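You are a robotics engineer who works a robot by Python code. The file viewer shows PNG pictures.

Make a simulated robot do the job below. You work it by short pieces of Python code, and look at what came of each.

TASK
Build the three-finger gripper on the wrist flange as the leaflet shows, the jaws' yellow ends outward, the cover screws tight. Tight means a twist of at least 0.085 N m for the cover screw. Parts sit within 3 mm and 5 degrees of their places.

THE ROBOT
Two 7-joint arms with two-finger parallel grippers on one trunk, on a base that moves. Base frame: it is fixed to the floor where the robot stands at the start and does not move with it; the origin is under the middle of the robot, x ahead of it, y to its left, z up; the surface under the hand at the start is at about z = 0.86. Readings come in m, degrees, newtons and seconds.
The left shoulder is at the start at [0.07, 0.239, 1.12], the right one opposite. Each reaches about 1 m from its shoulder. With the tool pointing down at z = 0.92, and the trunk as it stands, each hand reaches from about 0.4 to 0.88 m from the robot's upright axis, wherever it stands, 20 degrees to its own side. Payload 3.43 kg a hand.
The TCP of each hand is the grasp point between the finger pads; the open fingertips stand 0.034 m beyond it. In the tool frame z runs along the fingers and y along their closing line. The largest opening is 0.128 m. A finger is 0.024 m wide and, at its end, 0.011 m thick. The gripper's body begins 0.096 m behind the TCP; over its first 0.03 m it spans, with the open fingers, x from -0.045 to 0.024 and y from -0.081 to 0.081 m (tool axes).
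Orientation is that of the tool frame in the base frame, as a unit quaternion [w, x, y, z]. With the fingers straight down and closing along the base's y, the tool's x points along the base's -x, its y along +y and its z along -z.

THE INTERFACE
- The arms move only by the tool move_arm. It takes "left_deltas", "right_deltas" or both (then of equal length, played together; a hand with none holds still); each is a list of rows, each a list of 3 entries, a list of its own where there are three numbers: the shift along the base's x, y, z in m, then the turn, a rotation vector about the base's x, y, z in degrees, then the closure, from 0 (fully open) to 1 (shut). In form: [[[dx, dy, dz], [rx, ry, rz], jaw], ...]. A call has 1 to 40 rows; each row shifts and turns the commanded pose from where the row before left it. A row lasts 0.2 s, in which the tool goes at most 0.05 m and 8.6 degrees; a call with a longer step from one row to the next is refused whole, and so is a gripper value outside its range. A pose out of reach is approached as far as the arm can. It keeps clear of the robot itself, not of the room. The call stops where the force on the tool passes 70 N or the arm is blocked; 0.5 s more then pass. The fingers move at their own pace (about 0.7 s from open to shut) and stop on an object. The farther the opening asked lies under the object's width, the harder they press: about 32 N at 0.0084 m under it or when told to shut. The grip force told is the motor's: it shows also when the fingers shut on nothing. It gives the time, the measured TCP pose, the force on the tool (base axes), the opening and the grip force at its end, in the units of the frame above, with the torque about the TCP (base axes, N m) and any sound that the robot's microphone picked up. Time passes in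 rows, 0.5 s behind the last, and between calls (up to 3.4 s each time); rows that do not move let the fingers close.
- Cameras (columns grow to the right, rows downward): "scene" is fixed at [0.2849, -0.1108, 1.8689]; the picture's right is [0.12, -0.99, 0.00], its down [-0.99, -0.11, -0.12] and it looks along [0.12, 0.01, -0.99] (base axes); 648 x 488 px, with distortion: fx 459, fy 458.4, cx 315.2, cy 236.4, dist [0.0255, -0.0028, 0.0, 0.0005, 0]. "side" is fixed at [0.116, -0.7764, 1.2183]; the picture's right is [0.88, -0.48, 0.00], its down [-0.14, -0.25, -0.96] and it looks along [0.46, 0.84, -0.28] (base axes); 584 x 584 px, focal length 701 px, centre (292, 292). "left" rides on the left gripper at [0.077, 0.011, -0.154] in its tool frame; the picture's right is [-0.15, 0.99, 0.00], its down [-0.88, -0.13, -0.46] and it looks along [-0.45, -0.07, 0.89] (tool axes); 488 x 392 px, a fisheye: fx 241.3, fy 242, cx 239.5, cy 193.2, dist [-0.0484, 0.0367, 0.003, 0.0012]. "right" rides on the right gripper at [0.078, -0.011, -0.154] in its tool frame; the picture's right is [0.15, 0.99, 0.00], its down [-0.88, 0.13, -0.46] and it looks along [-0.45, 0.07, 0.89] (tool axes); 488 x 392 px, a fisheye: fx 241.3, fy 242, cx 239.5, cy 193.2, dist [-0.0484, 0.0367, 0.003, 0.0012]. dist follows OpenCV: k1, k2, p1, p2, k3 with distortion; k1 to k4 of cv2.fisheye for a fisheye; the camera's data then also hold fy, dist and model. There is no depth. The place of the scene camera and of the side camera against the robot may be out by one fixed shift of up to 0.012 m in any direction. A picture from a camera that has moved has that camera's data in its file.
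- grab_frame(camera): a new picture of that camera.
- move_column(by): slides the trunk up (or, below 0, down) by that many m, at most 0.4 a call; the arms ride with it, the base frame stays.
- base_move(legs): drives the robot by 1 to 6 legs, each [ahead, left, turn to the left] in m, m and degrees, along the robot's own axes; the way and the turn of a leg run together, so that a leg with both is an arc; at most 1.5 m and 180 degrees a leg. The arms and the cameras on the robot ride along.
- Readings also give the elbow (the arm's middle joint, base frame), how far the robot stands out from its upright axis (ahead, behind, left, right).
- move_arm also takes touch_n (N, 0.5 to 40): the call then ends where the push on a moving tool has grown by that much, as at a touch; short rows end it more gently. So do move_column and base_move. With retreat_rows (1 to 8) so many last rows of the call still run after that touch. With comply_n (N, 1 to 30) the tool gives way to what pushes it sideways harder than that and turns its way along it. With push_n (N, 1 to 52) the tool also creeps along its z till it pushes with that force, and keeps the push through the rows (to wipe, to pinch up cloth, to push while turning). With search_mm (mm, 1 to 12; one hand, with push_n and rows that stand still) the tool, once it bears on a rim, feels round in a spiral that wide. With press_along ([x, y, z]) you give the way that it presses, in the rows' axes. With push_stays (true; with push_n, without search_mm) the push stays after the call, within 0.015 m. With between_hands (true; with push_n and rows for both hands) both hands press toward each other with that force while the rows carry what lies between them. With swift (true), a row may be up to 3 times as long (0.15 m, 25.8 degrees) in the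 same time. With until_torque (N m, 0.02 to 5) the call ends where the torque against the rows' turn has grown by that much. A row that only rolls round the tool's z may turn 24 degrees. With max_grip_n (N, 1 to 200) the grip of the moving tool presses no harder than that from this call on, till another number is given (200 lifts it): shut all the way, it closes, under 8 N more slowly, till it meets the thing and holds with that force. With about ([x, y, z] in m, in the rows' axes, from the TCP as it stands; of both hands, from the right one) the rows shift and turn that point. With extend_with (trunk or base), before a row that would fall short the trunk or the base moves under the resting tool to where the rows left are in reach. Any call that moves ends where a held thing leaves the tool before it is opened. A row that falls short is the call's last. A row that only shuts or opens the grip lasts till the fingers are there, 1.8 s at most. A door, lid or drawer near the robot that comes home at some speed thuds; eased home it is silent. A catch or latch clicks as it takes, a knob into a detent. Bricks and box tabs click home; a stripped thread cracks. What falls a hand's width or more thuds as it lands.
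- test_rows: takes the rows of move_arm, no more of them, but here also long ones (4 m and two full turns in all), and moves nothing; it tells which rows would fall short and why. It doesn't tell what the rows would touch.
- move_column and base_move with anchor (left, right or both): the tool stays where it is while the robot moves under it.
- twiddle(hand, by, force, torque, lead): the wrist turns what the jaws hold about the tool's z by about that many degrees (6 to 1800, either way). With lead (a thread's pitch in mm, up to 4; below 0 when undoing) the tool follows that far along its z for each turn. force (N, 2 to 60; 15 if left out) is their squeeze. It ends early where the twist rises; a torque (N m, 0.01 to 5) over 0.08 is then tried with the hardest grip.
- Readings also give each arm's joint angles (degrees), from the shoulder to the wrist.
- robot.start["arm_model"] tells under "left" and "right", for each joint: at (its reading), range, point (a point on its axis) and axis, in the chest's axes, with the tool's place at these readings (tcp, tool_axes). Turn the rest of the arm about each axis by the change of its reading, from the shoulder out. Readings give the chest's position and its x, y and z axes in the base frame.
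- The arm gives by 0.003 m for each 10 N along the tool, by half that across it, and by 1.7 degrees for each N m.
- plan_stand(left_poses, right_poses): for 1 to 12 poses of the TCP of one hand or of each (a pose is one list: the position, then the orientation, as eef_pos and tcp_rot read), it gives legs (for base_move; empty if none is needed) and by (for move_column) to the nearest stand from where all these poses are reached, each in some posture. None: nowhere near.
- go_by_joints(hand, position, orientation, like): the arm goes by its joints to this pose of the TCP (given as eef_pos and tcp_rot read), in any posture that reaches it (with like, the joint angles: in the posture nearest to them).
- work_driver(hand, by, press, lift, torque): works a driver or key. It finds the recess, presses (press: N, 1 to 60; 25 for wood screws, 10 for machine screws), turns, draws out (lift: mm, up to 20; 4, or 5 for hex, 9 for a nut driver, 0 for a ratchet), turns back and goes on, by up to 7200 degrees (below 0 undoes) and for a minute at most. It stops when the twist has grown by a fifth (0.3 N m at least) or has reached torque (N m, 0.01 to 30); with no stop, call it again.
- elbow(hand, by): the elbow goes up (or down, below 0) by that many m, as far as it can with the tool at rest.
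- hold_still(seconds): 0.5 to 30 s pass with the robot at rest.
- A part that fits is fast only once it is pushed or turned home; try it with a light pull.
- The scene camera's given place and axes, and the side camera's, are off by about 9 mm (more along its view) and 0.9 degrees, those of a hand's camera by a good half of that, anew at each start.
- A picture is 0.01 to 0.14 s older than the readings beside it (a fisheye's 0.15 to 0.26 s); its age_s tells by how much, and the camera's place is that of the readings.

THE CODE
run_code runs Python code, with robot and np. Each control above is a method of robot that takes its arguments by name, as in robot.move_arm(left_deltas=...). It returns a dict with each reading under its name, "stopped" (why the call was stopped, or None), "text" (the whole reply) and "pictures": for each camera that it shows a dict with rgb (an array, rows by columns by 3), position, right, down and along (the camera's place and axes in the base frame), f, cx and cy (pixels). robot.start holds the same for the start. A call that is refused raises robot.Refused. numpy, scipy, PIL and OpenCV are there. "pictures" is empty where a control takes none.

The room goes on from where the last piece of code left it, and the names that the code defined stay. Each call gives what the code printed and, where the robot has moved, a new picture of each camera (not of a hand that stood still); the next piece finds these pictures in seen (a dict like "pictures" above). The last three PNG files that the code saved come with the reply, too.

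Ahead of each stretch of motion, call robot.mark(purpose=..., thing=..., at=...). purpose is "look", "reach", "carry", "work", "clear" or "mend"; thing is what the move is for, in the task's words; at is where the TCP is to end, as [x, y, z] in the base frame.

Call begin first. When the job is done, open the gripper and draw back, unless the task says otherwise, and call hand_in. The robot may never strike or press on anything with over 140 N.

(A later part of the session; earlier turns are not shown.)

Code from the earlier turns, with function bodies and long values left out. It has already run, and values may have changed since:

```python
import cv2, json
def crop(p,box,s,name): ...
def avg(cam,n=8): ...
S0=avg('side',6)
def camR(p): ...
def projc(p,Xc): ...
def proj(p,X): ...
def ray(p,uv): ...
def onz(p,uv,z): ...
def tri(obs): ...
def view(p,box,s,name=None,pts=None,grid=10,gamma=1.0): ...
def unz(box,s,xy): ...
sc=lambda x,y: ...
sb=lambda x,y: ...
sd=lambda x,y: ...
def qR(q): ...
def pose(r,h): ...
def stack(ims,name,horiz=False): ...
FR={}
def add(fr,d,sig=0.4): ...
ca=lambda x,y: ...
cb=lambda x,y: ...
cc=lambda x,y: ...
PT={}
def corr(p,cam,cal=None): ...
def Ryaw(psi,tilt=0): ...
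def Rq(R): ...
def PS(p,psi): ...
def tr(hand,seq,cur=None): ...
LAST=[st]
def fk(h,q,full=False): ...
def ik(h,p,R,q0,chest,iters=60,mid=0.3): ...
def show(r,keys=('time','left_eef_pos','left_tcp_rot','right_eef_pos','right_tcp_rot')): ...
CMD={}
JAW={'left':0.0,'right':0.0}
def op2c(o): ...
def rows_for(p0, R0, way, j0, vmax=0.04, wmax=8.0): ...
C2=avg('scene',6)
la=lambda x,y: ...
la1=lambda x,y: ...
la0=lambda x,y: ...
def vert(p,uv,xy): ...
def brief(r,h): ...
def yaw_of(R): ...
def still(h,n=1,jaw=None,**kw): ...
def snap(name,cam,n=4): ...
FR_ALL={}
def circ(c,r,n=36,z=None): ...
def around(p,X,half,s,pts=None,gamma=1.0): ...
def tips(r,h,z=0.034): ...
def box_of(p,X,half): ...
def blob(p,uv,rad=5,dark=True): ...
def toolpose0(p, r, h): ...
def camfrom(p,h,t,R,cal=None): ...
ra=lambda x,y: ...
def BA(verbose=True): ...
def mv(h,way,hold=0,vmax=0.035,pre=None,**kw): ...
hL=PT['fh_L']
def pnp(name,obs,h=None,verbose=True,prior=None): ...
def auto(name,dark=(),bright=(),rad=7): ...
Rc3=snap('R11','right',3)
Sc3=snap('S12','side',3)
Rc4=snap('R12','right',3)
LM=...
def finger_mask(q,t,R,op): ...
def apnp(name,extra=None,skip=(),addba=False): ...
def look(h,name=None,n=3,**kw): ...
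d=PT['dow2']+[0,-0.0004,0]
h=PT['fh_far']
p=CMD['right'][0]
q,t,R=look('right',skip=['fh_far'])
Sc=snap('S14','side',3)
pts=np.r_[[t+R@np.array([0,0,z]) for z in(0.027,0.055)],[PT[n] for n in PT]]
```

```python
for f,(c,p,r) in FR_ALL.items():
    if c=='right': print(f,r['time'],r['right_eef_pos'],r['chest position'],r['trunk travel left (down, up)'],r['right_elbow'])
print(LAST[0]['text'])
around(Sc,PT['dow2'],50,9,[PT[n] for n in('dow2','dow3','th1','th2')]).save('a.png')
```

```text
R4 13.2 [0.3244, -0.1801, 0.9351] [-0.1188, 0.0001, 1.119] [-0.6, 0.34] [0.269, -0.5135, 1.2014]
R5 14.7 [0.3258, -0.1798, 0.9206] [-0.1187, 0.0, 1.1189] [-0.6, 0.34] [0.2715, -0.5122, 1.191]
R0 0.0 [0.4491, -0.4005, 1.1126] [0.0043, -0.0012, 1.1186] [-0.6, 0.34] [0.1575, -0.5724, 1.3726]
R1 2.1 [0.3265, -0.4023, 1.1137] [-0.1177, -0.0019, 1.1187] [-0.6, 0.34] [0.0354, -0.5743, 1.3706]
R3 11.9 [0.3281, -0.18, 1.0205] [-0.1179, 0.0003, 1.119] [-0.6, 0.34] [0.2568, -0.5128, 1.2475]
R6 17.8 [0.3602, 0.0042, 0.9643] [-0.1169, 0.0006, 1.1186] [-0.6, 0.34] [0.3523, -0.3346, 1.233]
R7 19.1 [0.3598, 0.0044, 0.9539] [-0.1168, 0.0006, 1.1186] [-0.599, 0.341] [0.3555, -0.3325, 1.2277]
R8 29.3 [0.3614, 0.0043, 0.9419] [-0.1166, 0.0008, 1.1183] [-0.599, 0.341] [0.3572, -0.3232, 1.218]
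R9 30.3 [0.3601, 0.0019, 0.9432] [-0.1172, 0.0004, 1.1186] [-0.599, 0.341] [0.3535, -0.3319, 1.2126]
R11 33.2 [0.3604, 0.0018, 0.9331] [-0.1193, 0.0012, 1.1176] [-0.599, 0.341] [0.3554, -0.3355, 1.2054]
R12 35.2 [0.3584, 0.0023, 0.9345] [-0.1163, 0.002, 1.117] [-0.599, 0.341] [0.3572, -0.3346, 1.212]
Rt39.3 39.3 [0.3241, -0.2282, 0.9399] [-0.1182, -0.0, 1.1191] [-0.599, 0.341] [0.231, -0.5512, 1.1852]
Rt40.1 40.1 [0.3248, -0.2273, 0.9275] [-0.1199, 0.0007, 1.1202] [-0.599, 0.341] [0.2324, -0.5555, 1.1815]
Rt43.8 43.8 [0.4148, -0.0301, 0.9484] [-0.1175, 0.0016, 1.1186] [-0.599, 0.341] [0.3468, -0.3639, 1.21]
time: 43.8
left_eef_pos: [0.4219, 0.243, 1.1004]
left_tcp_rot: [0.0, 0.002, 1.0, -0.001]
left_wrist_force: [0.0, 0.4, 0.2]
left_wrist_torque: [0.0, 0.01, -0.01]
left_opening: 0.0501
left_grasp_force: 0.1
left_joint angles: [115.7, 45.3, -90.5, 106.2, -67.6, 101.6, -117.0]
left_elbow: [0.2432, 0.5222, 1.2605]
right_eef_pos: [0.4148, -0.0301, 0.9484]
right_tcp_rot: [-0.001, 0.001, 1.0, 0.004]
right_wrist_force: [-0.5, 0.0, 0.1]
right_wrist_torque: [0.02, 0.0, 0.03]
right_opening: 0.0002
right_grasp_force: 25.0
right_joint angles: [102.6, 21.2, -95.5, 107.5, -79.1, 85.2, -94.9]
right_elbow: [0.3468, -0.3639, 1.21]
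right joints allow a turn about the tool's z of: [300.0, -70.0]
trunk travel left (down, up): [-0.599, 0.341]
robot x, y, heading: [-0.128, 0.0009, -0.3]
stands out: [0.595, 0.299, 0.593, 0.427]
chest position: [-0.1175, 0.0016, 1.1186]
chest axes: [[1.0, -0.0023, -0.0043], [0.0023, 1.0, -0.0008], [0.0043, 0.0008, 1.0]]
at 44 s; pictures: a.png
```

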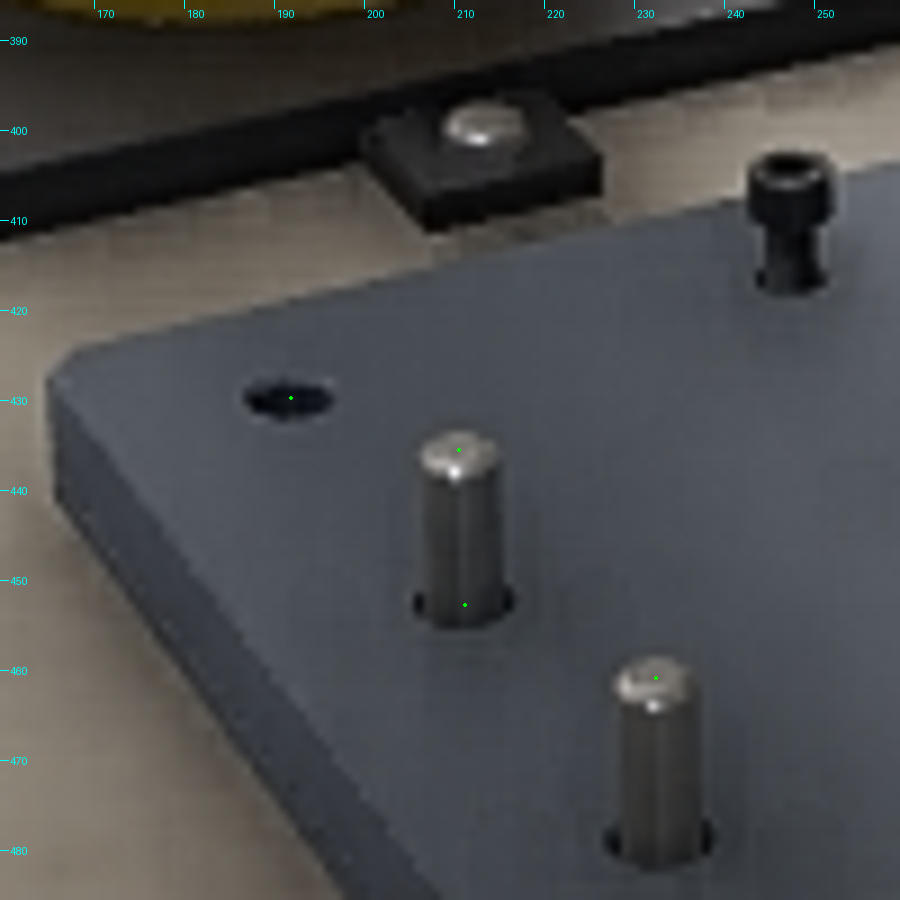

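```python
del LM['th2']
LM['th3']=(True,0.005); PT['th3']=np.array([PT['dow3'][0],PT['dow3'][1],0.8756]); del LM['th3']
def grip(h,lo,hi,**kw):
    r=still(h,1,jaw=1.0,**kw); assert lo<=r[h+'_opening']<=hi, 'opening %.4f'%r[h+'_opening']; return r
robot.mark(purpose='mend',thing='second dowel pin, missed at the first grip',at=[float(d[0]),float(d[1]),0.92])
p=CMD['right'][0]
r=mv('right',[(p+[-0.01,-0.025,0.016],0,op2c(0.01)),((d[0]+0.004,d[1]+0.025,0.962),0,op2c(0.02)),((d[0],d[1],0.938),0,None,0.02)],hold=1)
q,t,R=look('right')
r=mv('right',[((d[0],d[1],0.920),0,None,0.012)],hold=1)
q,t,R=look('right'); print('dowel in tool',R.T@(d-t))
```

```text
t=46.8 right p=[ 0.3245 -0.2301  0.9376] tipz=0.9036 yaw=0.1 tilt=[0.11 0.11] F=[-0.7, -0.1, 0.2] T=[-0.03, -0.01, -0.04] open=0.0198 grip=0.0 q=[104, 52, -96, 132, -81, 87, -100] stop=None
   meas-cmd mm [-0.6 -1.2 -0.4]
Rt46.8 true tcp [ 0.325  -0.2298  0.938 ] yaw 0.18 vs cmd mm [-0.  -0.9 -0. ] res {'tabR': [-0.1, -0.0], 'fh_R': [0.1, 0.2], 'fh_far': [0.1, 0.1], 'cv_far': [-0.3, -0.1], 'th1': [-0.1, -0.0]}
t=47.7 right p=[ 0.3243 -0.2283  0.9217] tipz=0.8877 yaw=-0.3 tilt=[-0.34  0.12] F=[-0.7, 0.6, 0.2] T=[-0.02, -0.02, -0.01] open=0.0198 grip=0.2 q=[102, 51, -97, 133, -83, 87, -99] stop=None
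   meas-cmd mm [-0.8  0.6  1.7]
Rt47.7 true tcp [ 0.3244 -0.2285  0.9224] yaw -0.33 vs cmd mm [-0.7  0.3  2.4] res {'tabR': [0.0, 0.1], 'fh_R': [0.1, 0.2], 'th1': [-0.2, -0.1]}
dowel in tool [-0.0008 -0.0001  0.0294]
at 48 s; pictures: scene, right, side
```

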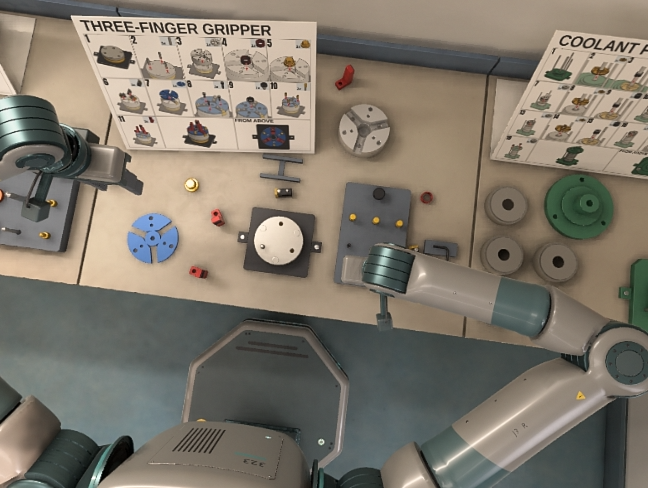

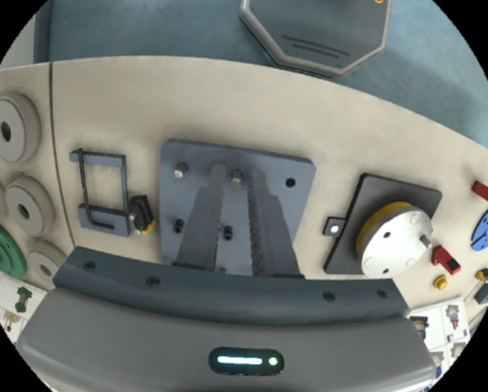

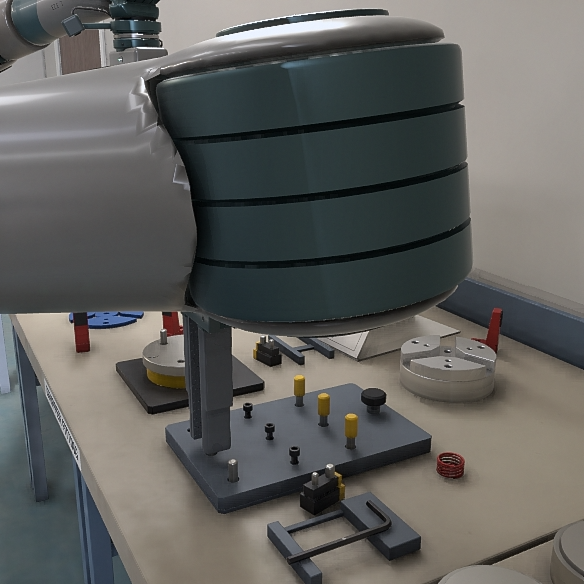

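```python
r=mv('right',[((d[0],d[1],0.9195),0,None)])
r=grip('right',0.005,0.009)
q,t,R=look('right'); off=R.T@(d-t); print('dowel in tool',off)
robot.mark(purpose='carry',thing='second dowel pin to the far hole of the wrist flange',at=[float(h[0]),float(h[1]),0.942])
p=CMD['right'][0]; hx=h[0]+off[0]
r=mv('right',[(p+[0,0,0.02],0,None,0.012),(p+[0.003,0.008,0.045],0,None),(p+[0.02,0.045,0.06],0,None),((hx-0.008,h[1]-0.025,0.976),0,None),((hx,h[1],0.961),0,None,0.02)],hold=1)
LM['th2']=(True,0.005)
q,t,R=look('right',skip=['fh_far']); Sc=snap('S14','side',3); print('hole in tool',R.T@(h-t))
pts=np.r_[[t+R@np.array([off[0],0,z]) for z in(off[2],off[2]+0.028)],[PT[n] for n in PT]]
stack([around(q,h+[-0.025,0,0],(80,60),5,pts), around(Sc,h+[0,0,0.01],30,10,pts)],'a.png',True)
```

```text
t=48.2 right p=[ 0.3254 -0.2295  0.9186] tipz=0.8846 yaw=0.1 tilt=[ 0.11 -0.34] F=[-0.7, -1.0, 0.0] T=[-0.02, 0.01, 0.0] open=0.0198 grip=0.1 q=[101, 52, -97, 133, -84, 86, -99] stop=None
   meas-cmd mm [ 0.3 -0.6 -0.9]
t=48.7 right p=[ 0.3253 -0.229   0.9187] tipz=0.8847 yaw=0.1 tilt=[ 0.11 -0.23] F=[-0.1, -0.8, 0.7] T=[-0.03, 0.03, -0.03] open=0.0065 grip=32.0 q=[101, 52, -97, 133, -84, 86, -99] stop=None
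Rt48.7 true tcp [ 0.3247 -0.2284  0.9188] yaw 0.13 vs cmd mm [-0.3  0.5 -0.7] res {'tabR': [0.0, -0.1], 'fh_R': [-0.0, 0.0], 'th1': [0.0, -0.0]}
dowel in tool [-0.0002 -0.0005  0.0257]
t=52.4 right p=[ 0.4142 -0.0284  0.9593] tipz=0.9253 yaw=0.1 tilt=[ 0.11 -0.23] F=[0.6, 0.1, -0.1] T=[0.02, 0.02, -0.02] open=0.0065 grip=32.2 q=[103, 21, -95, 107, -79, 86, -95] stop=None
   meas-cmd mm [ 1.4  1.4 -1.7]
Rt52.4 true tcp [ 0.4131 -0.0281  0.9596] yaw 0.16 vs cmd mm [ 0.3  1.6 -1.4] res {'tabR': [0.2, 0.2], 'tabL': [-0.0, -0.4], 'fh_R': [-0.0, -0.0], 'cover': [0.0, 0.1], 'cv_far': [-0.1, -0.0], 'cv_L': [0.0, 0.2], 'th1': [-0.0, -0.2], 'th2': [-0.2, -0.1]}
hole in tool [ 0.0003 -0.0018  0.0605]
at 52 s; pictures: scene, right, side, a.png
```

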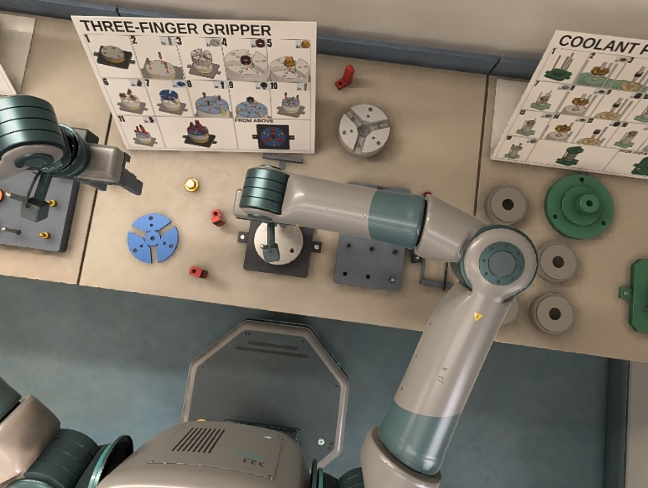

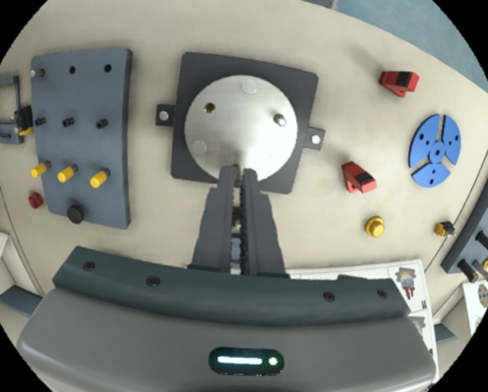

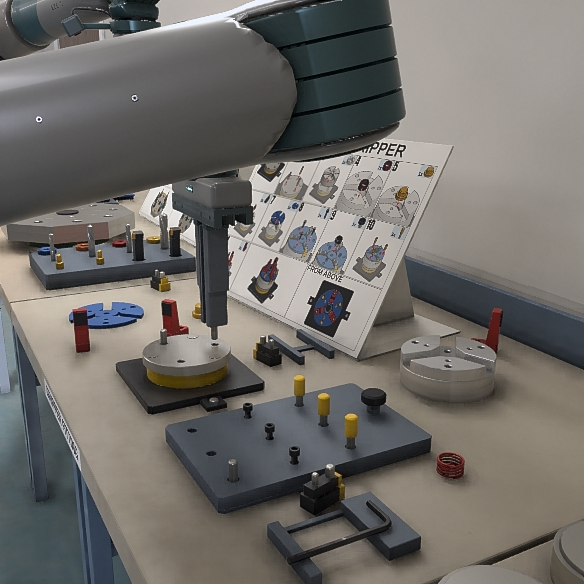

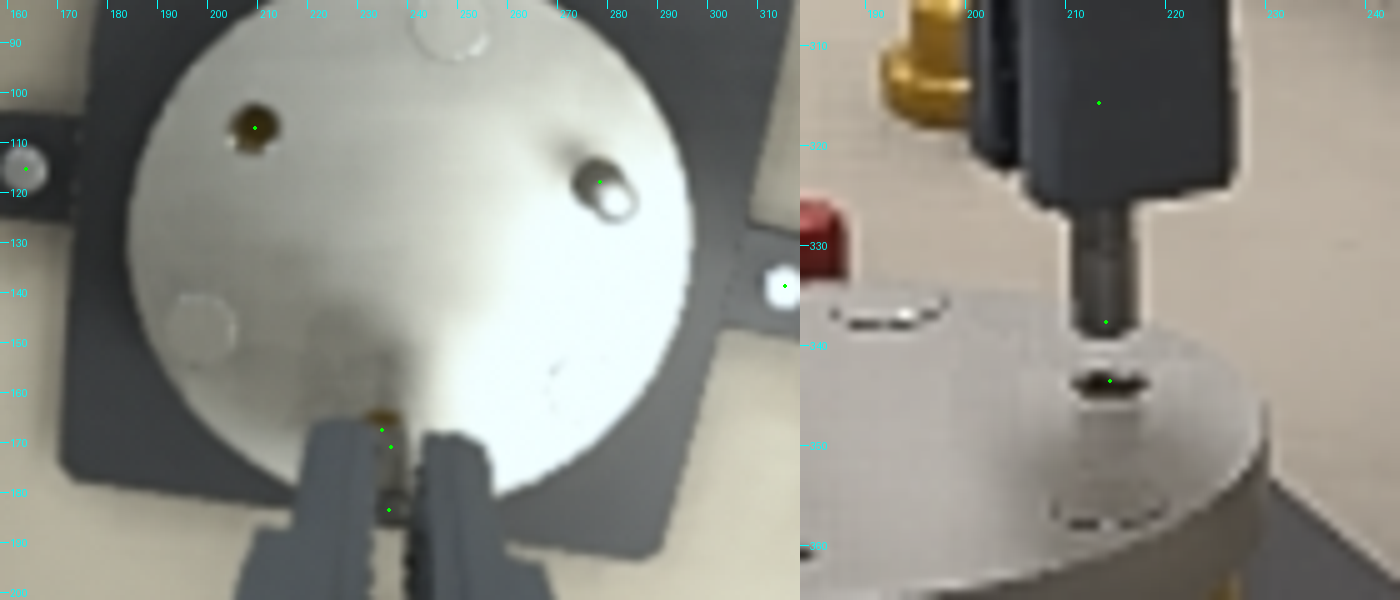

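```python
def insert(h,xy,z_clear,z_end,psi,touch=5,step=0.004):
    return mv(h,[((xy[0],xy[1],z_clear),psi,None),((xy[0],xy[1],z_clear-0.001),psi,None),((xy[0],xy[1],z_end),psi,None,step)],touch_n=touch)
r=insert('right',(h[0]+off[0],h[1]),0.9565,0.936,0)
```

```text
t=54.1 right p=[ 0.4138 -0.0309  0.9512] tipz=0.9172 yaw=-0.5 tilt=[0.23 0.34] F=[0.2, 0.8, 0.0] T=[0.06, 0.02, 0.0] open=0.0065 grip=32.4 q=[102, 21, -95, 107, -79, 86, -95] stop=stopped in row 6 (right hand): the force on the tool changed by as much as was asked; the commanded pose now lies on the row's line, as far along as the tool got
   stopped in row 6 (right hand): the force on the tool changed by as much as was asked; the commanded pose now lies on the row's line, as far along as the tool got
   meas-cmd mm [ 1.  -1.1 15.2]
at 54 s; pictures: scene, right, side
```

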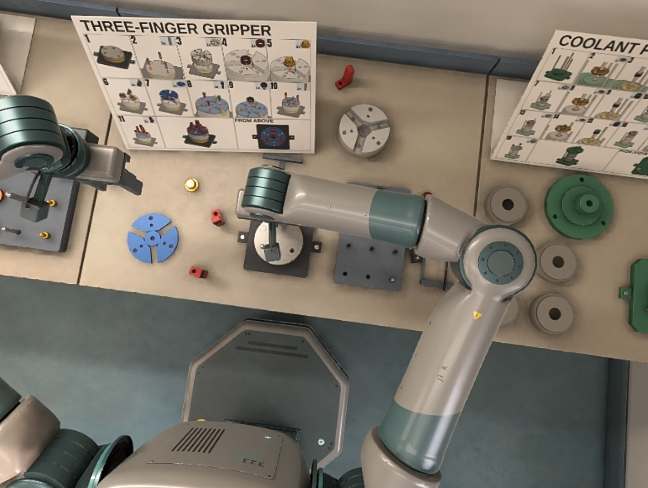

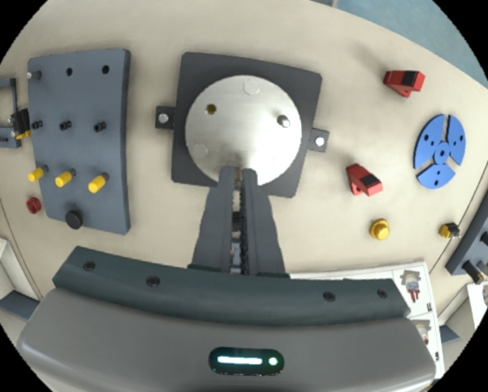

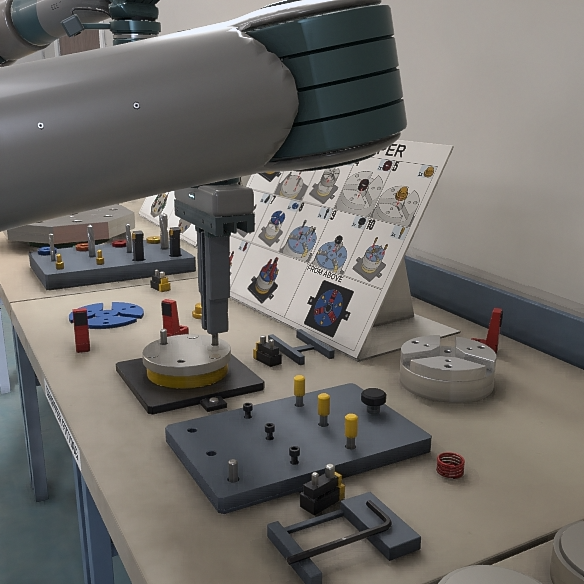

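```python
q,t,R=look('right',skip=['fh_far']); Sc=snap('S15','side',3); print('hole in tool',R.T@(h-t))
pts=np.r_[[t+R@np.array([off[0],0,z]) for z in(off[2],off[2]+0.028)],[PT[n] for n in PT]]
stack([around(q,h,(30,30),10,pts), around(Sc,h+[0,0,0.005],20,15,pts)],'a.png',True)
```

```text
Rt54.1 true tcp [ 0.4137 -0.0306  0.9513] yaw -0.35 vs cmd mm [-0.1  0.3  0.1] res {'tabR': [0.4, 0.1], 'tabL': [0.0, -0.6], 'fh_R': [-0.2, 0.1], 'cover': [0.1, -0.0], 'cv_far': [-0.2, -0.1], 'cv_R': [0.9, 0.7], 'cv_L': [-0.2, 0.1], 'th1': [-0.0, -0.1], 'th2': [-0.2, -0.0]}
hole in tool [0.0003 0.0007 0.0522]
at 54 s; pictures: a.png
```

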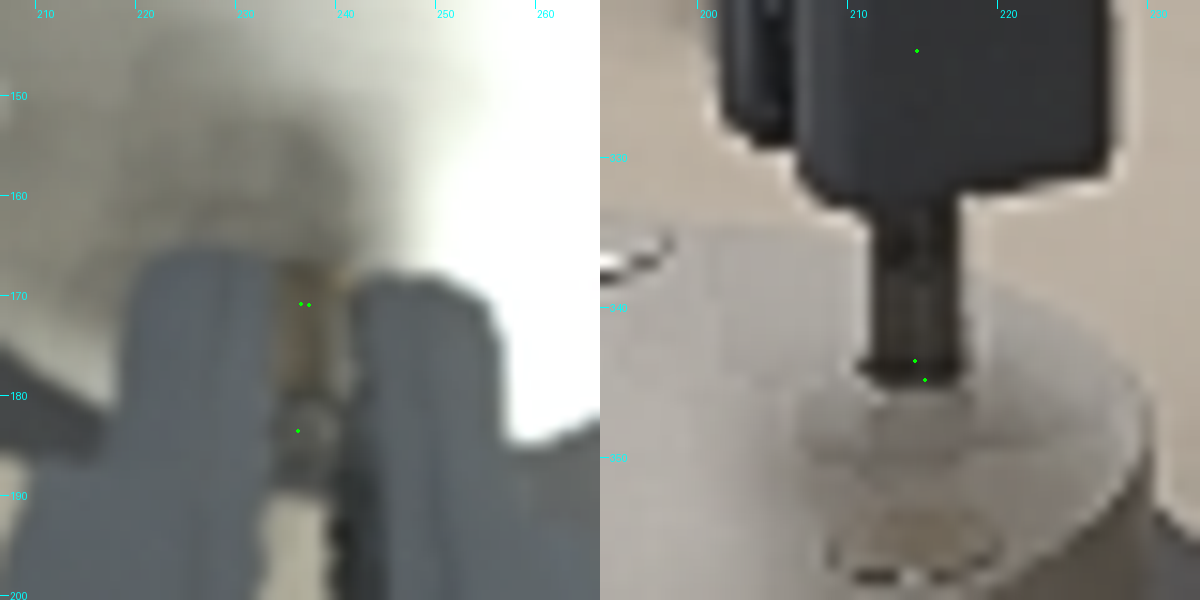

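```python
p=CMD['right'][0]+[-0.0004,0.0006,0]
r=mv('right',[(p,CMD['right'][1],None),((p[0],p[1],0.935),CMD['right'][1],None,0.003)],touch_n=9)
```

```text
t=56.2 right p=[ 0.4137 -0.0311  0.9416] tipz=0.9076 yaw=-0.5 tilt=[-0.   -0.11] F=[0.8, 1.3, 1.0] T=[0.07, 0.02, -0.01] open=0.0065 grip=31.9 q=[102, 21, -96, 108, -80, 86, -94] stop=stopped in row 7 (right hand): the force on the tool changed by as much as was asked; the commanded pose now lies on the row's line, as far along as the tool got
   stopped in row 7 (right hand): the force on the tool changed by as much as was asked; the commanded pose now lies on the row's line, as far along as the tool got
   meas-cmd mm [ 0.4 -1.1  6.6]
at 56 s; pictures: scene, right, side
```

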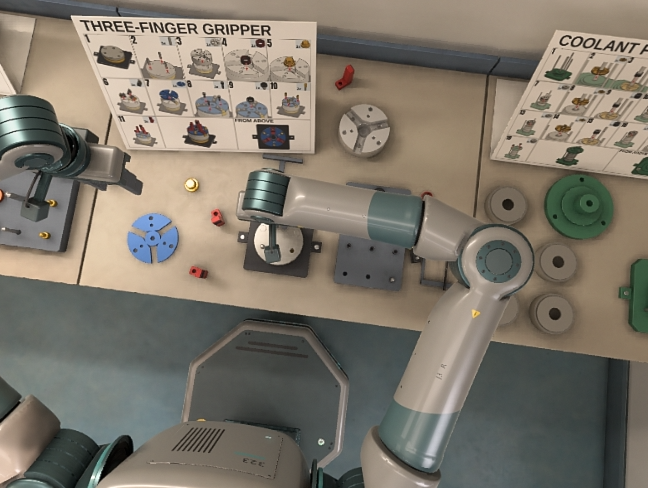

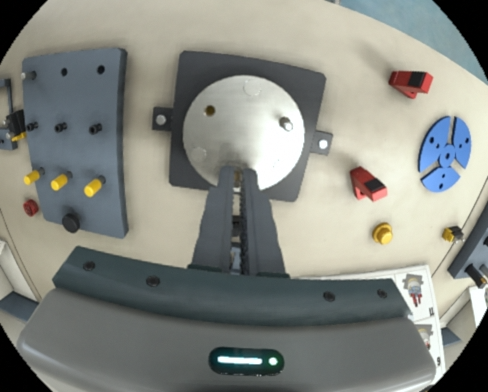

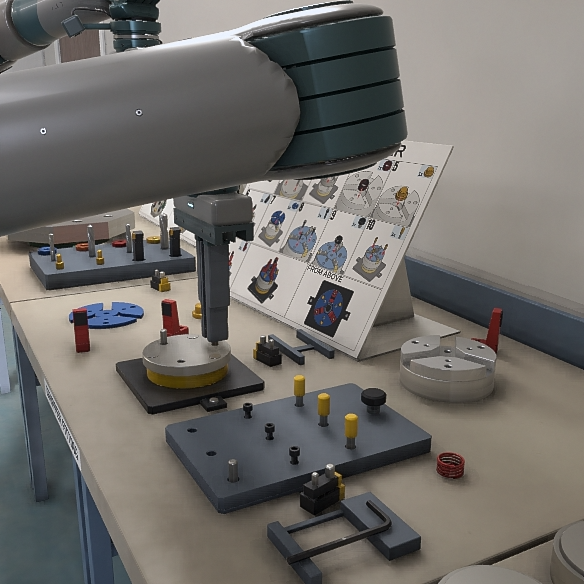

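```python
def release(h,op):
    return still(h,1,jaw=op2c(op))
robot.mark(purpose='clear',thing='second dowel pin',at=[0.413,-0.03,0.96])
release('right',0.02)
d=PT['dow3']; p=CMD['right'][0]
robot.mark(purpose='reach',thing='third dowel pin',at=[float(d[0]),float(d[1]),0.919])
r=mv('right',[(p+[0,0,0.018],0,None),(p+[-0.01,-0.03,0.028],0,None),((d[0]+0.008,d[1]+0.025,0.962),0,None),((d[0],d[1]+0.0007,0.936),0,None,0.02)],hold=1)
del LM['fh_far']
q,t,R=look('right')
r=mv('right',[((d[0],d[1],0.9185),0,None,0.012)])
q,t,R=look('right'); off=R.T@(d-t); print('dowel in tool',off)
Sc=snap('S16','side',3)
stack([around(q,d,(30,30),10,[d]), around(Sc,PT['fh_far']+[-0.025,0.015,0.005],(45,30),10,[PT['fh_far']+[0,0,0.016],PT['fh_L']+[0,0,0.016]])],'a.png',True)
```

```text
t=57.2 right p=[ 0.4124 -0.033   0.9411] tipz=0.9071 yaw=-0.5 tilt=[-0.12 -0.11] F=[-0.5, 0.3, -0.7] T=[-0.02, 0.01, 0.04] open=0.0205 grip=0.0 q=[102, 21, -96, 108, -80, 86, -94] stop=None
t=60.1 right p=[ 0.324  -0.2779  0.9388] tipz=0.9048 yaw=0.1 tilt=[-0.46 -0.34] F=[0.9, 0.2, -0.1] T=[0.03, -0.01, 0.02] open=0.0205 grip=0.1 q=[103, 59, -96, 132, -82, 90, -107] stop=None
   meas-cmd mm [-0.3 -0.   2.8]
Rt60.1 true tcp [ 0.3245 -0.2788  0.9383] yaw 0.18 vs cmd mm [ 0.2 -0.9  2.3] res {'tabR': [-0.0, -0.1], 'fh_R': [-0.1, 0.1], 'th1': [0.0, -0.1], 'th2': [-0.1, 0.0]}
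t=61.0 right p=[ 0.3246 -0.279   0.9153] tipz=0.8813 yaw=0.1 tilt=[0.11 0.34] F=[-0.4, 0.7, 0.1] T=[-0.05, -0.02, -0.01] open=0.0205 grip=0.0 q=[100, 59, -97, 132, -85, 88, -107] stop=None
   meas-cmd mm [ 0.3 -0.4 -3.2]
Rt61.0 true tcp [ 0.3242 -0.2783  0.9159] yaw 0.16 vs cmd mm [-0.4  0.7  0.6] res {'tabR': [-0.0, -0.2], 'fh_R': [0.1, 0.3], 'th1': [0.1, -0.1], 'th2': [-0.1, 0.0]}
dowel in tool [-0.0002 -0.0003  0.0228]
at 61 s; pictures: scene, right, side, a.png
```

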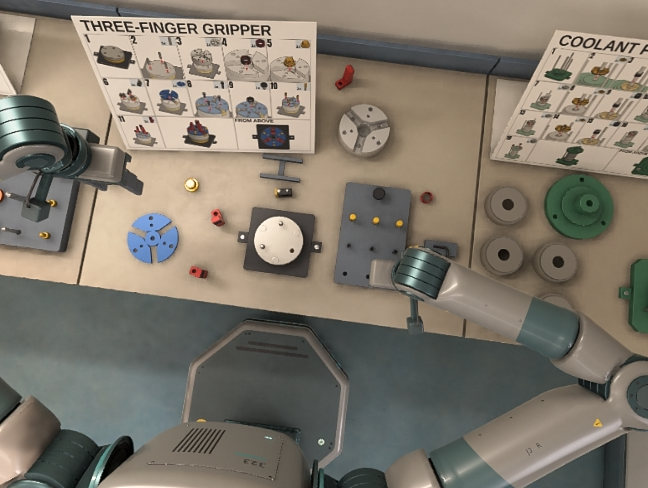

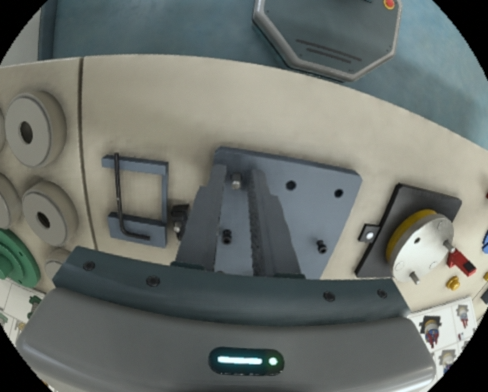

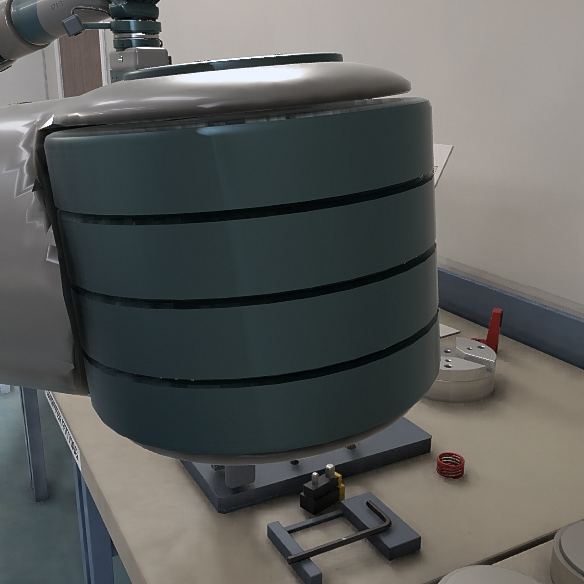

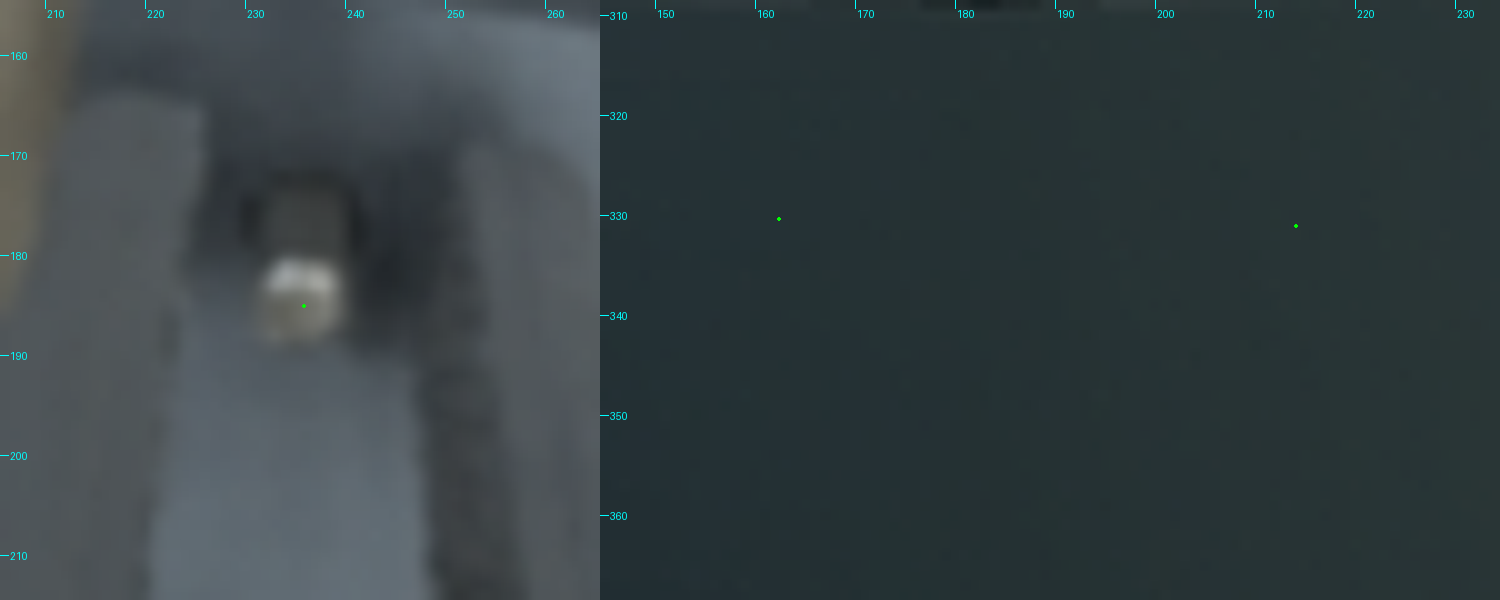

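```python
def look(h,name=None,n=3,gain=(0.75,0.75,0.45),**kw):
    name=name or f"{h[0].upper()}t{LAST[0]['time']}"; snap(name,h,n); q,t,R=apnp(name,**kw)
    CMD[h]=[CMD[h][0]+np.array(gain)*(t-CMD[h][0]),CMD[h][1]]; return q,t,R
def mv(h,way,hold=0,vmax=0.035,pre=None,**kw):
    p,R=CMD[h]; rows,j=rows_for(p,R,way,JAW[h],vmax=vmax)
    rows+= [[[0,0,0],[0,0,0],float(j)]]*hold
    if pre: rows=pre+rows
    r=robot.move_arm(**{h+'_deltas':rows},**kw); JAW[h]=j; LAST[0]=r; brief(r,h)
    w=way[-1]; CMD[h]=[np.array(w[0],float),w[1] if not np.isscalar(w[1]) else Ryaw(w[1])]
    m=pose(r,h)[0]; e=m-CMD[h][0]; print('   meas-cmd mm',np.round(e*1e3,1))
    if r['stopped']:
        if 'lies on the row' in r['stopped'] and np.abs(e[:2]).max()<0.003: CMD[h][0][2]=m[2]
        else: CMD[h]=list(pose(r,h))
    return r
CMD['right'][1]=Ryaw(0)
r=grip('right',0.005,0.009)
h=PT['fh_R']
robot.mark(purpose='carry',thing='third dowel pin to the right hole of the wrist flange',at=[float(h[0]),float(h[1]),0.938])
p=CMD['right'][0]; hx=h[0]+off[0]
r=mv('right',[(p+[0,0,0.02],0,None,0.012),(p+[0.002,0.008,0.045],0,None),(p+[0.008,0.045,0.056],0,None),((hx-0.004,h[1]-0.025,0.970),0,None),((hx,h[1]-0.001,0.957),0,None,0.02)],hold=1)
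PT['th3']=np.array([d[0],d[1],0.8756]); LM['th3']=(True,0.005); del LM['fh_R']
q,t,R=look('right'); Sc=snap('S17','side',3); print('hole in tool',R.T@(h-t))
pts=np.r_[[t+R@np.array([off[0],0,z]) for z in(off[2],off[2]+0.028)],[h,PT['fh_far']+[0,0,0.016],PT['fh_L']+[0,0,0.016]]]
stack([around(q,h,(30,30),10,pts), around(Sc,h+[0,0,0.015],(45,30),10,pts)],'a.png',True)
```

```text
t=61.6 right p=[ 0.3243 -0.2786  0.9153] tipz=0.8813 yaw=0.1 tilt=[0.11 0.34] F=[-0.8, 1.2, 0.6] T=[-0.01, 0.0, -0.01] open=0.0064 grip=31.5 q=[100, 59, -97, 133, -84, 88, -107] stop=None
t=65.0 right p=[ 0.3572 -0.0591  0.9564] tipz=0.9224 yaw=0.1 tilt=[0.34 0.  ] F=[0.4, 0.4, 0.4] T=[0.02, 0.0, -0.03] open=0.0064 grip=31.9 q=[104, 26, -94, 119, -78, 85, -88] stop=None
   meas-cmd mm [-1.4  2.2 -0.6]
Rt65.0 true tcp [ 0.3574 -0.0599  0.9564] yaw 0.09 vs cmd mm [-1.3  1.4 -0.6] res {'tabR': [0.1, 0.2], 'tabL': [-0.1, -0.4], 'cover': [0.1, 0.1], 'cv_far': [-0.1, -0.1], 'cv_L': [0.0, 0.1], 'th1': [0.1, 0.1], 'th2': [-0.3, 0.0], 'th3': [0.0, -0.0]}
hole in tool [-0.0016 -0.0007  0.0574]
at 65 s; pictures: scene, right, side, a.png
```

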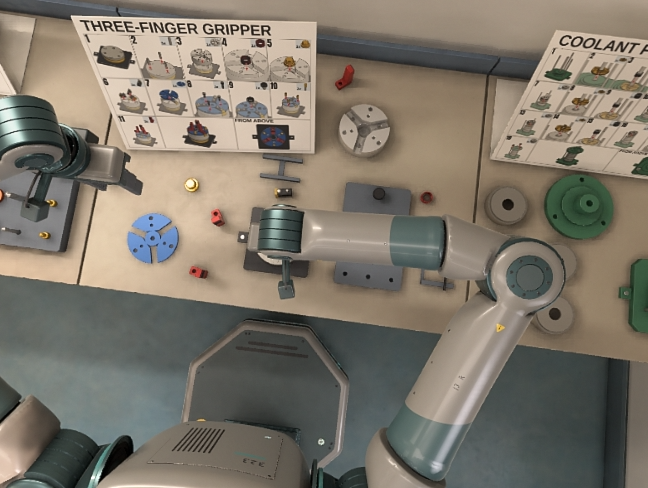

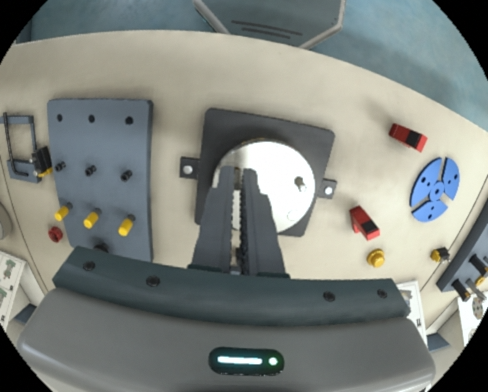

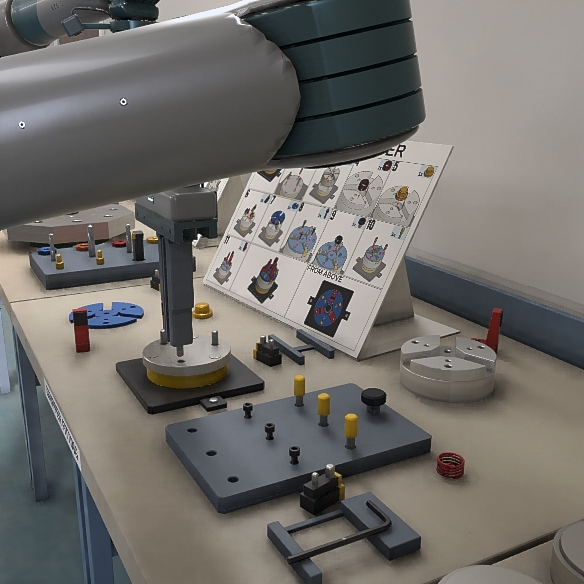

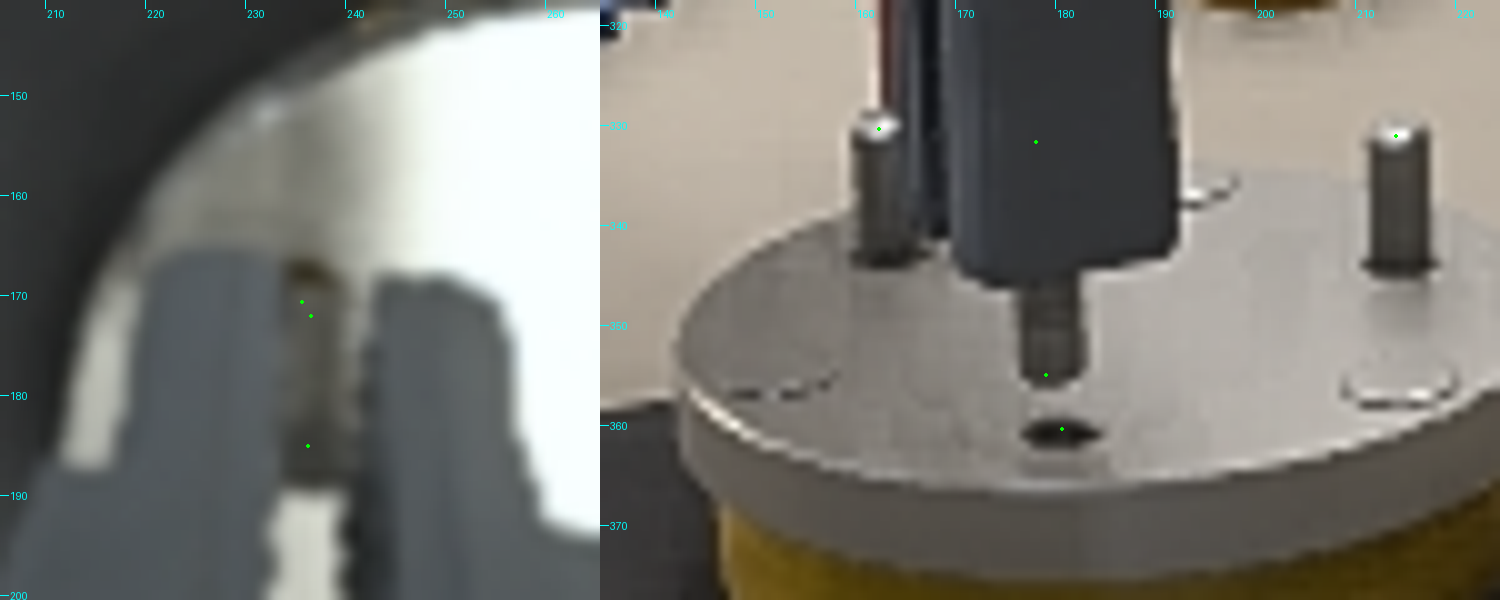

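```python
p=CMD['right'][0]+[0.0007,-0.0005,0]
r=insert('right',p[:2],0.9535,0.932,0,touch=11,step=0.003)
```

```text
t=67.6 right p=[ 0.359  -0.0618  0.9384] tipz=0.9044 yaw=-0.0 tilt=[0.34 0.23] F=[-0.4, 0.7, 2.5] T=[0.04, 0.01, -0.01] open=0.0064 grip=32.2 q=[102, 26, -95, 120, -81, 85, -88] stop=stopped in row 9 (right hand): the force on the tool changed by as much as was asked; the commanded pose now lies on the row's line, as far along as the tool got
   stopped in row 9 (right hand): the force on the tool changed by as much as was asked; the commanded pose now lies on the row's line, as far along as the tool got
   meas-cmd mm [ 0.6 -1.1  6.4]
at 68 s; pictures: scene, right, side
```

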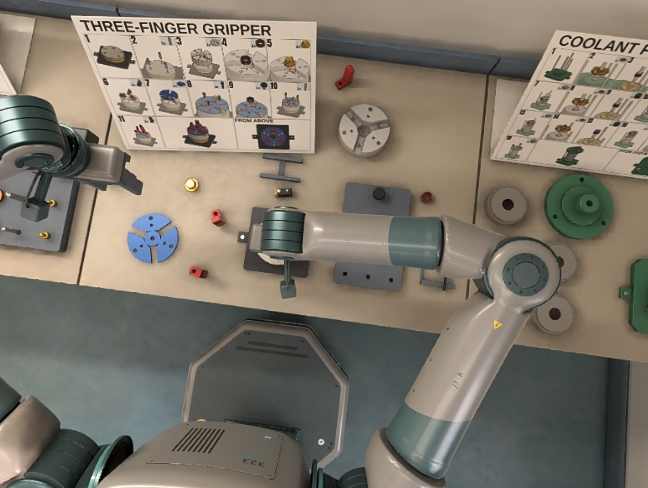

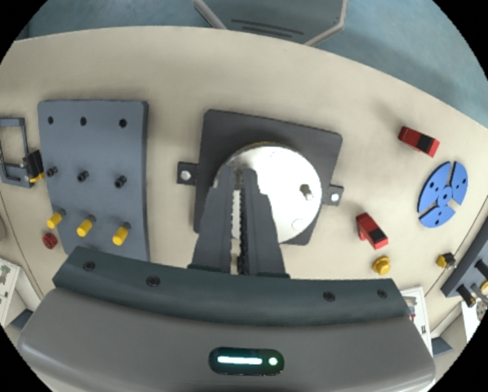

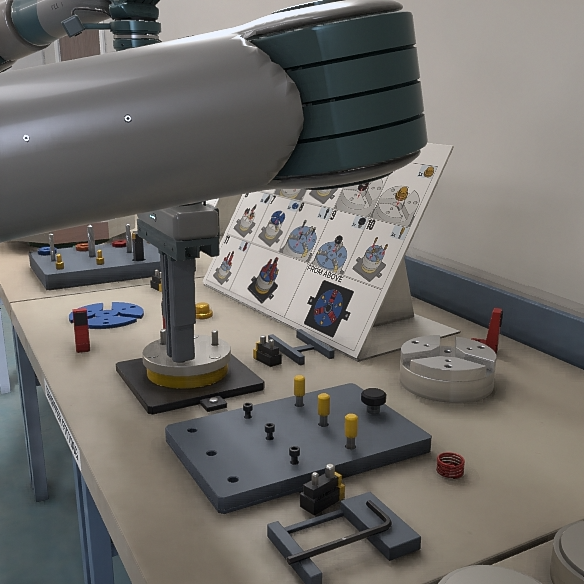

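```python
Cc=corr(C2,'scene'); S0c=corr(S0,'side')
for n,a,b in (('BR',unz((90,10),6,(1349,861)),unz((195,110),4,(652,1000))),('TR',unz((90,10),6,(1361,72)),unz((195,110),4,(1033,143))),('BL',sc(118,445),unz((195,110),4,(33,697)))):
    print(n,tri([(Cc,a),(S0c,b)]))
def tripod(ns):
    P_=np.array([PT[n][:2] for n in ns]); c=P_.mean(0); v=P_-c; a=np.degrees(np.arctan2(v[:,1],v[:,0])); return c,np.linalg.norm(v,axis=1),a
print(tripod(['bh_far','bh_L','bh_R']),tripod(['bs_far','bs_L','bs_R']),tripod(['fh_far','fh_L','fh_R']),tripod(['cv_far','cv_L','cv_R']),tripod(['cs_far','cs_L','cs_R']),sep='\n')
ch=np.array(LAST[0]['chest position'])
for psi in(0,30,49): print(psi,[np.round(a,3) for a in ik('right',(0.643,-0.184,0.91),Ryaw(psi),LAST[0]['right_joint angles'],ch,mid=0.02)])
print(tr('right',[((0.36,-0.06,0.98),0),((0.5,-0.17,1.0),20),((0.643,-0.184,0.97),33),((0.643,-0.184,0.91),33)]))
print(tr('right',[((0.36,-0.06,0.98),0),((0.5,-0.17,1.0),30),((0.643,-0.184,0.97),49),((0.643,-0.184,0.91),49)]))
```

```text
BR (array([ 0.5863, -0.0818,  0.8632]), [array([ 0.0884, -0.1304]), array([-0.2684,  0.0626])])
TR (array([ 0.736 , -0.0645,  1.1243]), [array([-0.121 ,  0.1502]), array([ 0.2334, -0.094 ])])
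BL (array([0.5441, 0.3368, 0.8618]), [array([ 0.076, -0.149]), array([-0.2142,  0.0289])])
(array([ 0.644, -0.183]), array([0.045, 0.045, 0.045]), array([ -10.474 ,  109.533 , -130.4552]))
(array([ 0.6442, -0.1831]), array([0.0292, 0.0292, 0.029 ]), array([ -10.8042,  109.7148, -130.5657]))
(array([ 0.3771, -0.0294]), array([0.0359, 0.036 , 0.0359]), array([  -0.6454,  119.4697, -120.5129]))
(array([0.352 , 0.2466]), array([0.0447, 0.0448, 0.0447]), array([  13.855 ,  133.895 , -105.9835]))
(array([0.3521, 0.2464]), array([0.029 , 0.0289, 0.0288]), array([  13.5875,  133.9998, -106.345 ]))
0 [array([  95.149,   21.588,  -97.46 ,   59.856,  -82.89 ,   87.722, -142.189]), np.float64(0.0), np.float64(27.278)]
30 [array([  92.953,   21.767,  -92.476,   59.865,  -86.762,   90.289, -171.948]), np.float64(0.0), np.float64(0.052)]
49 [array([  91.555,   21.791,  -89.314,   59.878,  -89.212,   91.921, -172.   ]), np.float64(0.099), np.float64(0.0)]
right hand would fall short: row 3, 4 (row 3: joint 7 at its end (1 is at the shoulder); short by 0.009 m and 1.0 degrees; another posture of the arm reaches the last pose; with extend_with the robot looks for a place from which the rows are in reach)
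right hand would fall short: row 3, 4 (row 3: joint 7 at its end (1 is at the shoulder); short by 0.058 m and 7.0 degrees; another posture of the arm reaches the last pose; with extend_with the robot looks for a place from which the rows are in reach)
at 68 s; pictures: scene, side
```

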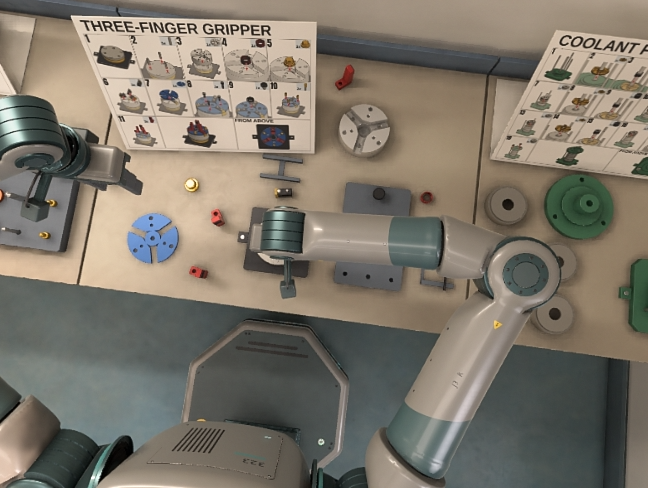

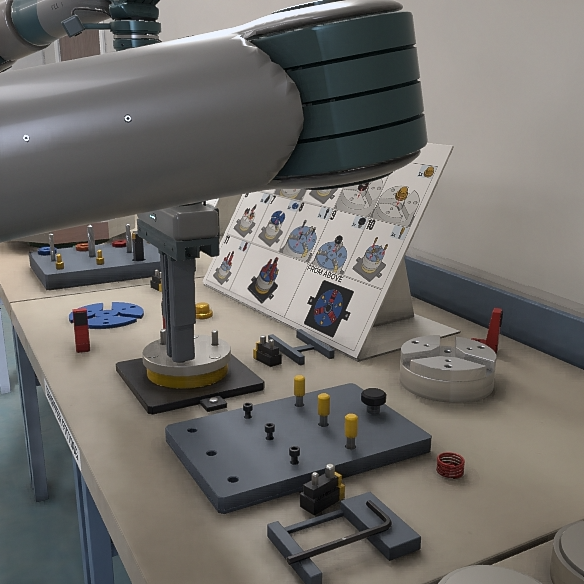

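```python
robot.mark(purpose='clear',thing='third dowel pin',at=[0.359,-0.06,0.96])
release('right',0.02)
p=CMD['right'][0]; B=np.array([0.6441,-0.183,0.8997])
robot.mark(purpose='reach',thing='gripper body',at=[0.644,-0.183,0.906])
r=mv('right',[(p+[0,0,0.02],0,None),(p+[0.02,-0.02,0.042],0,op2c(0.03)),((0.50,-0.175,0.995),3,op2c(0.10)),((0.61,-0.186,0.985),5,0.0),((B[0],B[1],0.955),5,0.0,0.025)],hold=1)
for n in('bh_far','bh_L','bh_R'): LM[n]=(True,0.0042)
for n in('bs_far','bs_L','bs_R'): LM[n]=(True,0.003)
name='Rb1'; snap(name,'right',5); c,p_,r_=FR_ALL[name]; t,R=toolpose0(p_,r_,c); q=camfrom(p_,c,t,R)
pts=np.r_[[PT[n] for n in PT],circ(B,0.052)]
around(q,B,(110,90),6,pts).save('a.png')
Sc=snap('S18','side',3); around(Sc,[0.377,-0.03,0.905],(50,30),10,[PT[n]+[0,0,0.016] for n in('fh_L','fh_R','fh_far')]).save('b.png')
```

```text
t=68.2 right p=[ 0.3585 -0.0623  0.9366] tipz=0.9026 yaw=-0.0 tilt=[0.34 0.23] F=[0.3, -0.5, -0.2] T=[-0.03, -0.01, 0.03] open=0.0205 grip=0.0 q=[102, 26, -95, 120, -81, 85, -88] stop=None
t=71.7 right p=[ 0.6442 -0.1816  0.9542] tipz=0.9202 yaw=4.9 tilt=[-0.    0.11] F=[-0.3, -0.9, -0.2] T=[0.01, -0.03, 0.0] open=0.128 grip=0.0 q=[98, 21, -95, 59, -82, 92, -147] stop=None
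   meas-cmd mm [ 0.1  1.4 -0.8]
at 72 s; pictures: scene, right, side, a.png, b.png
```

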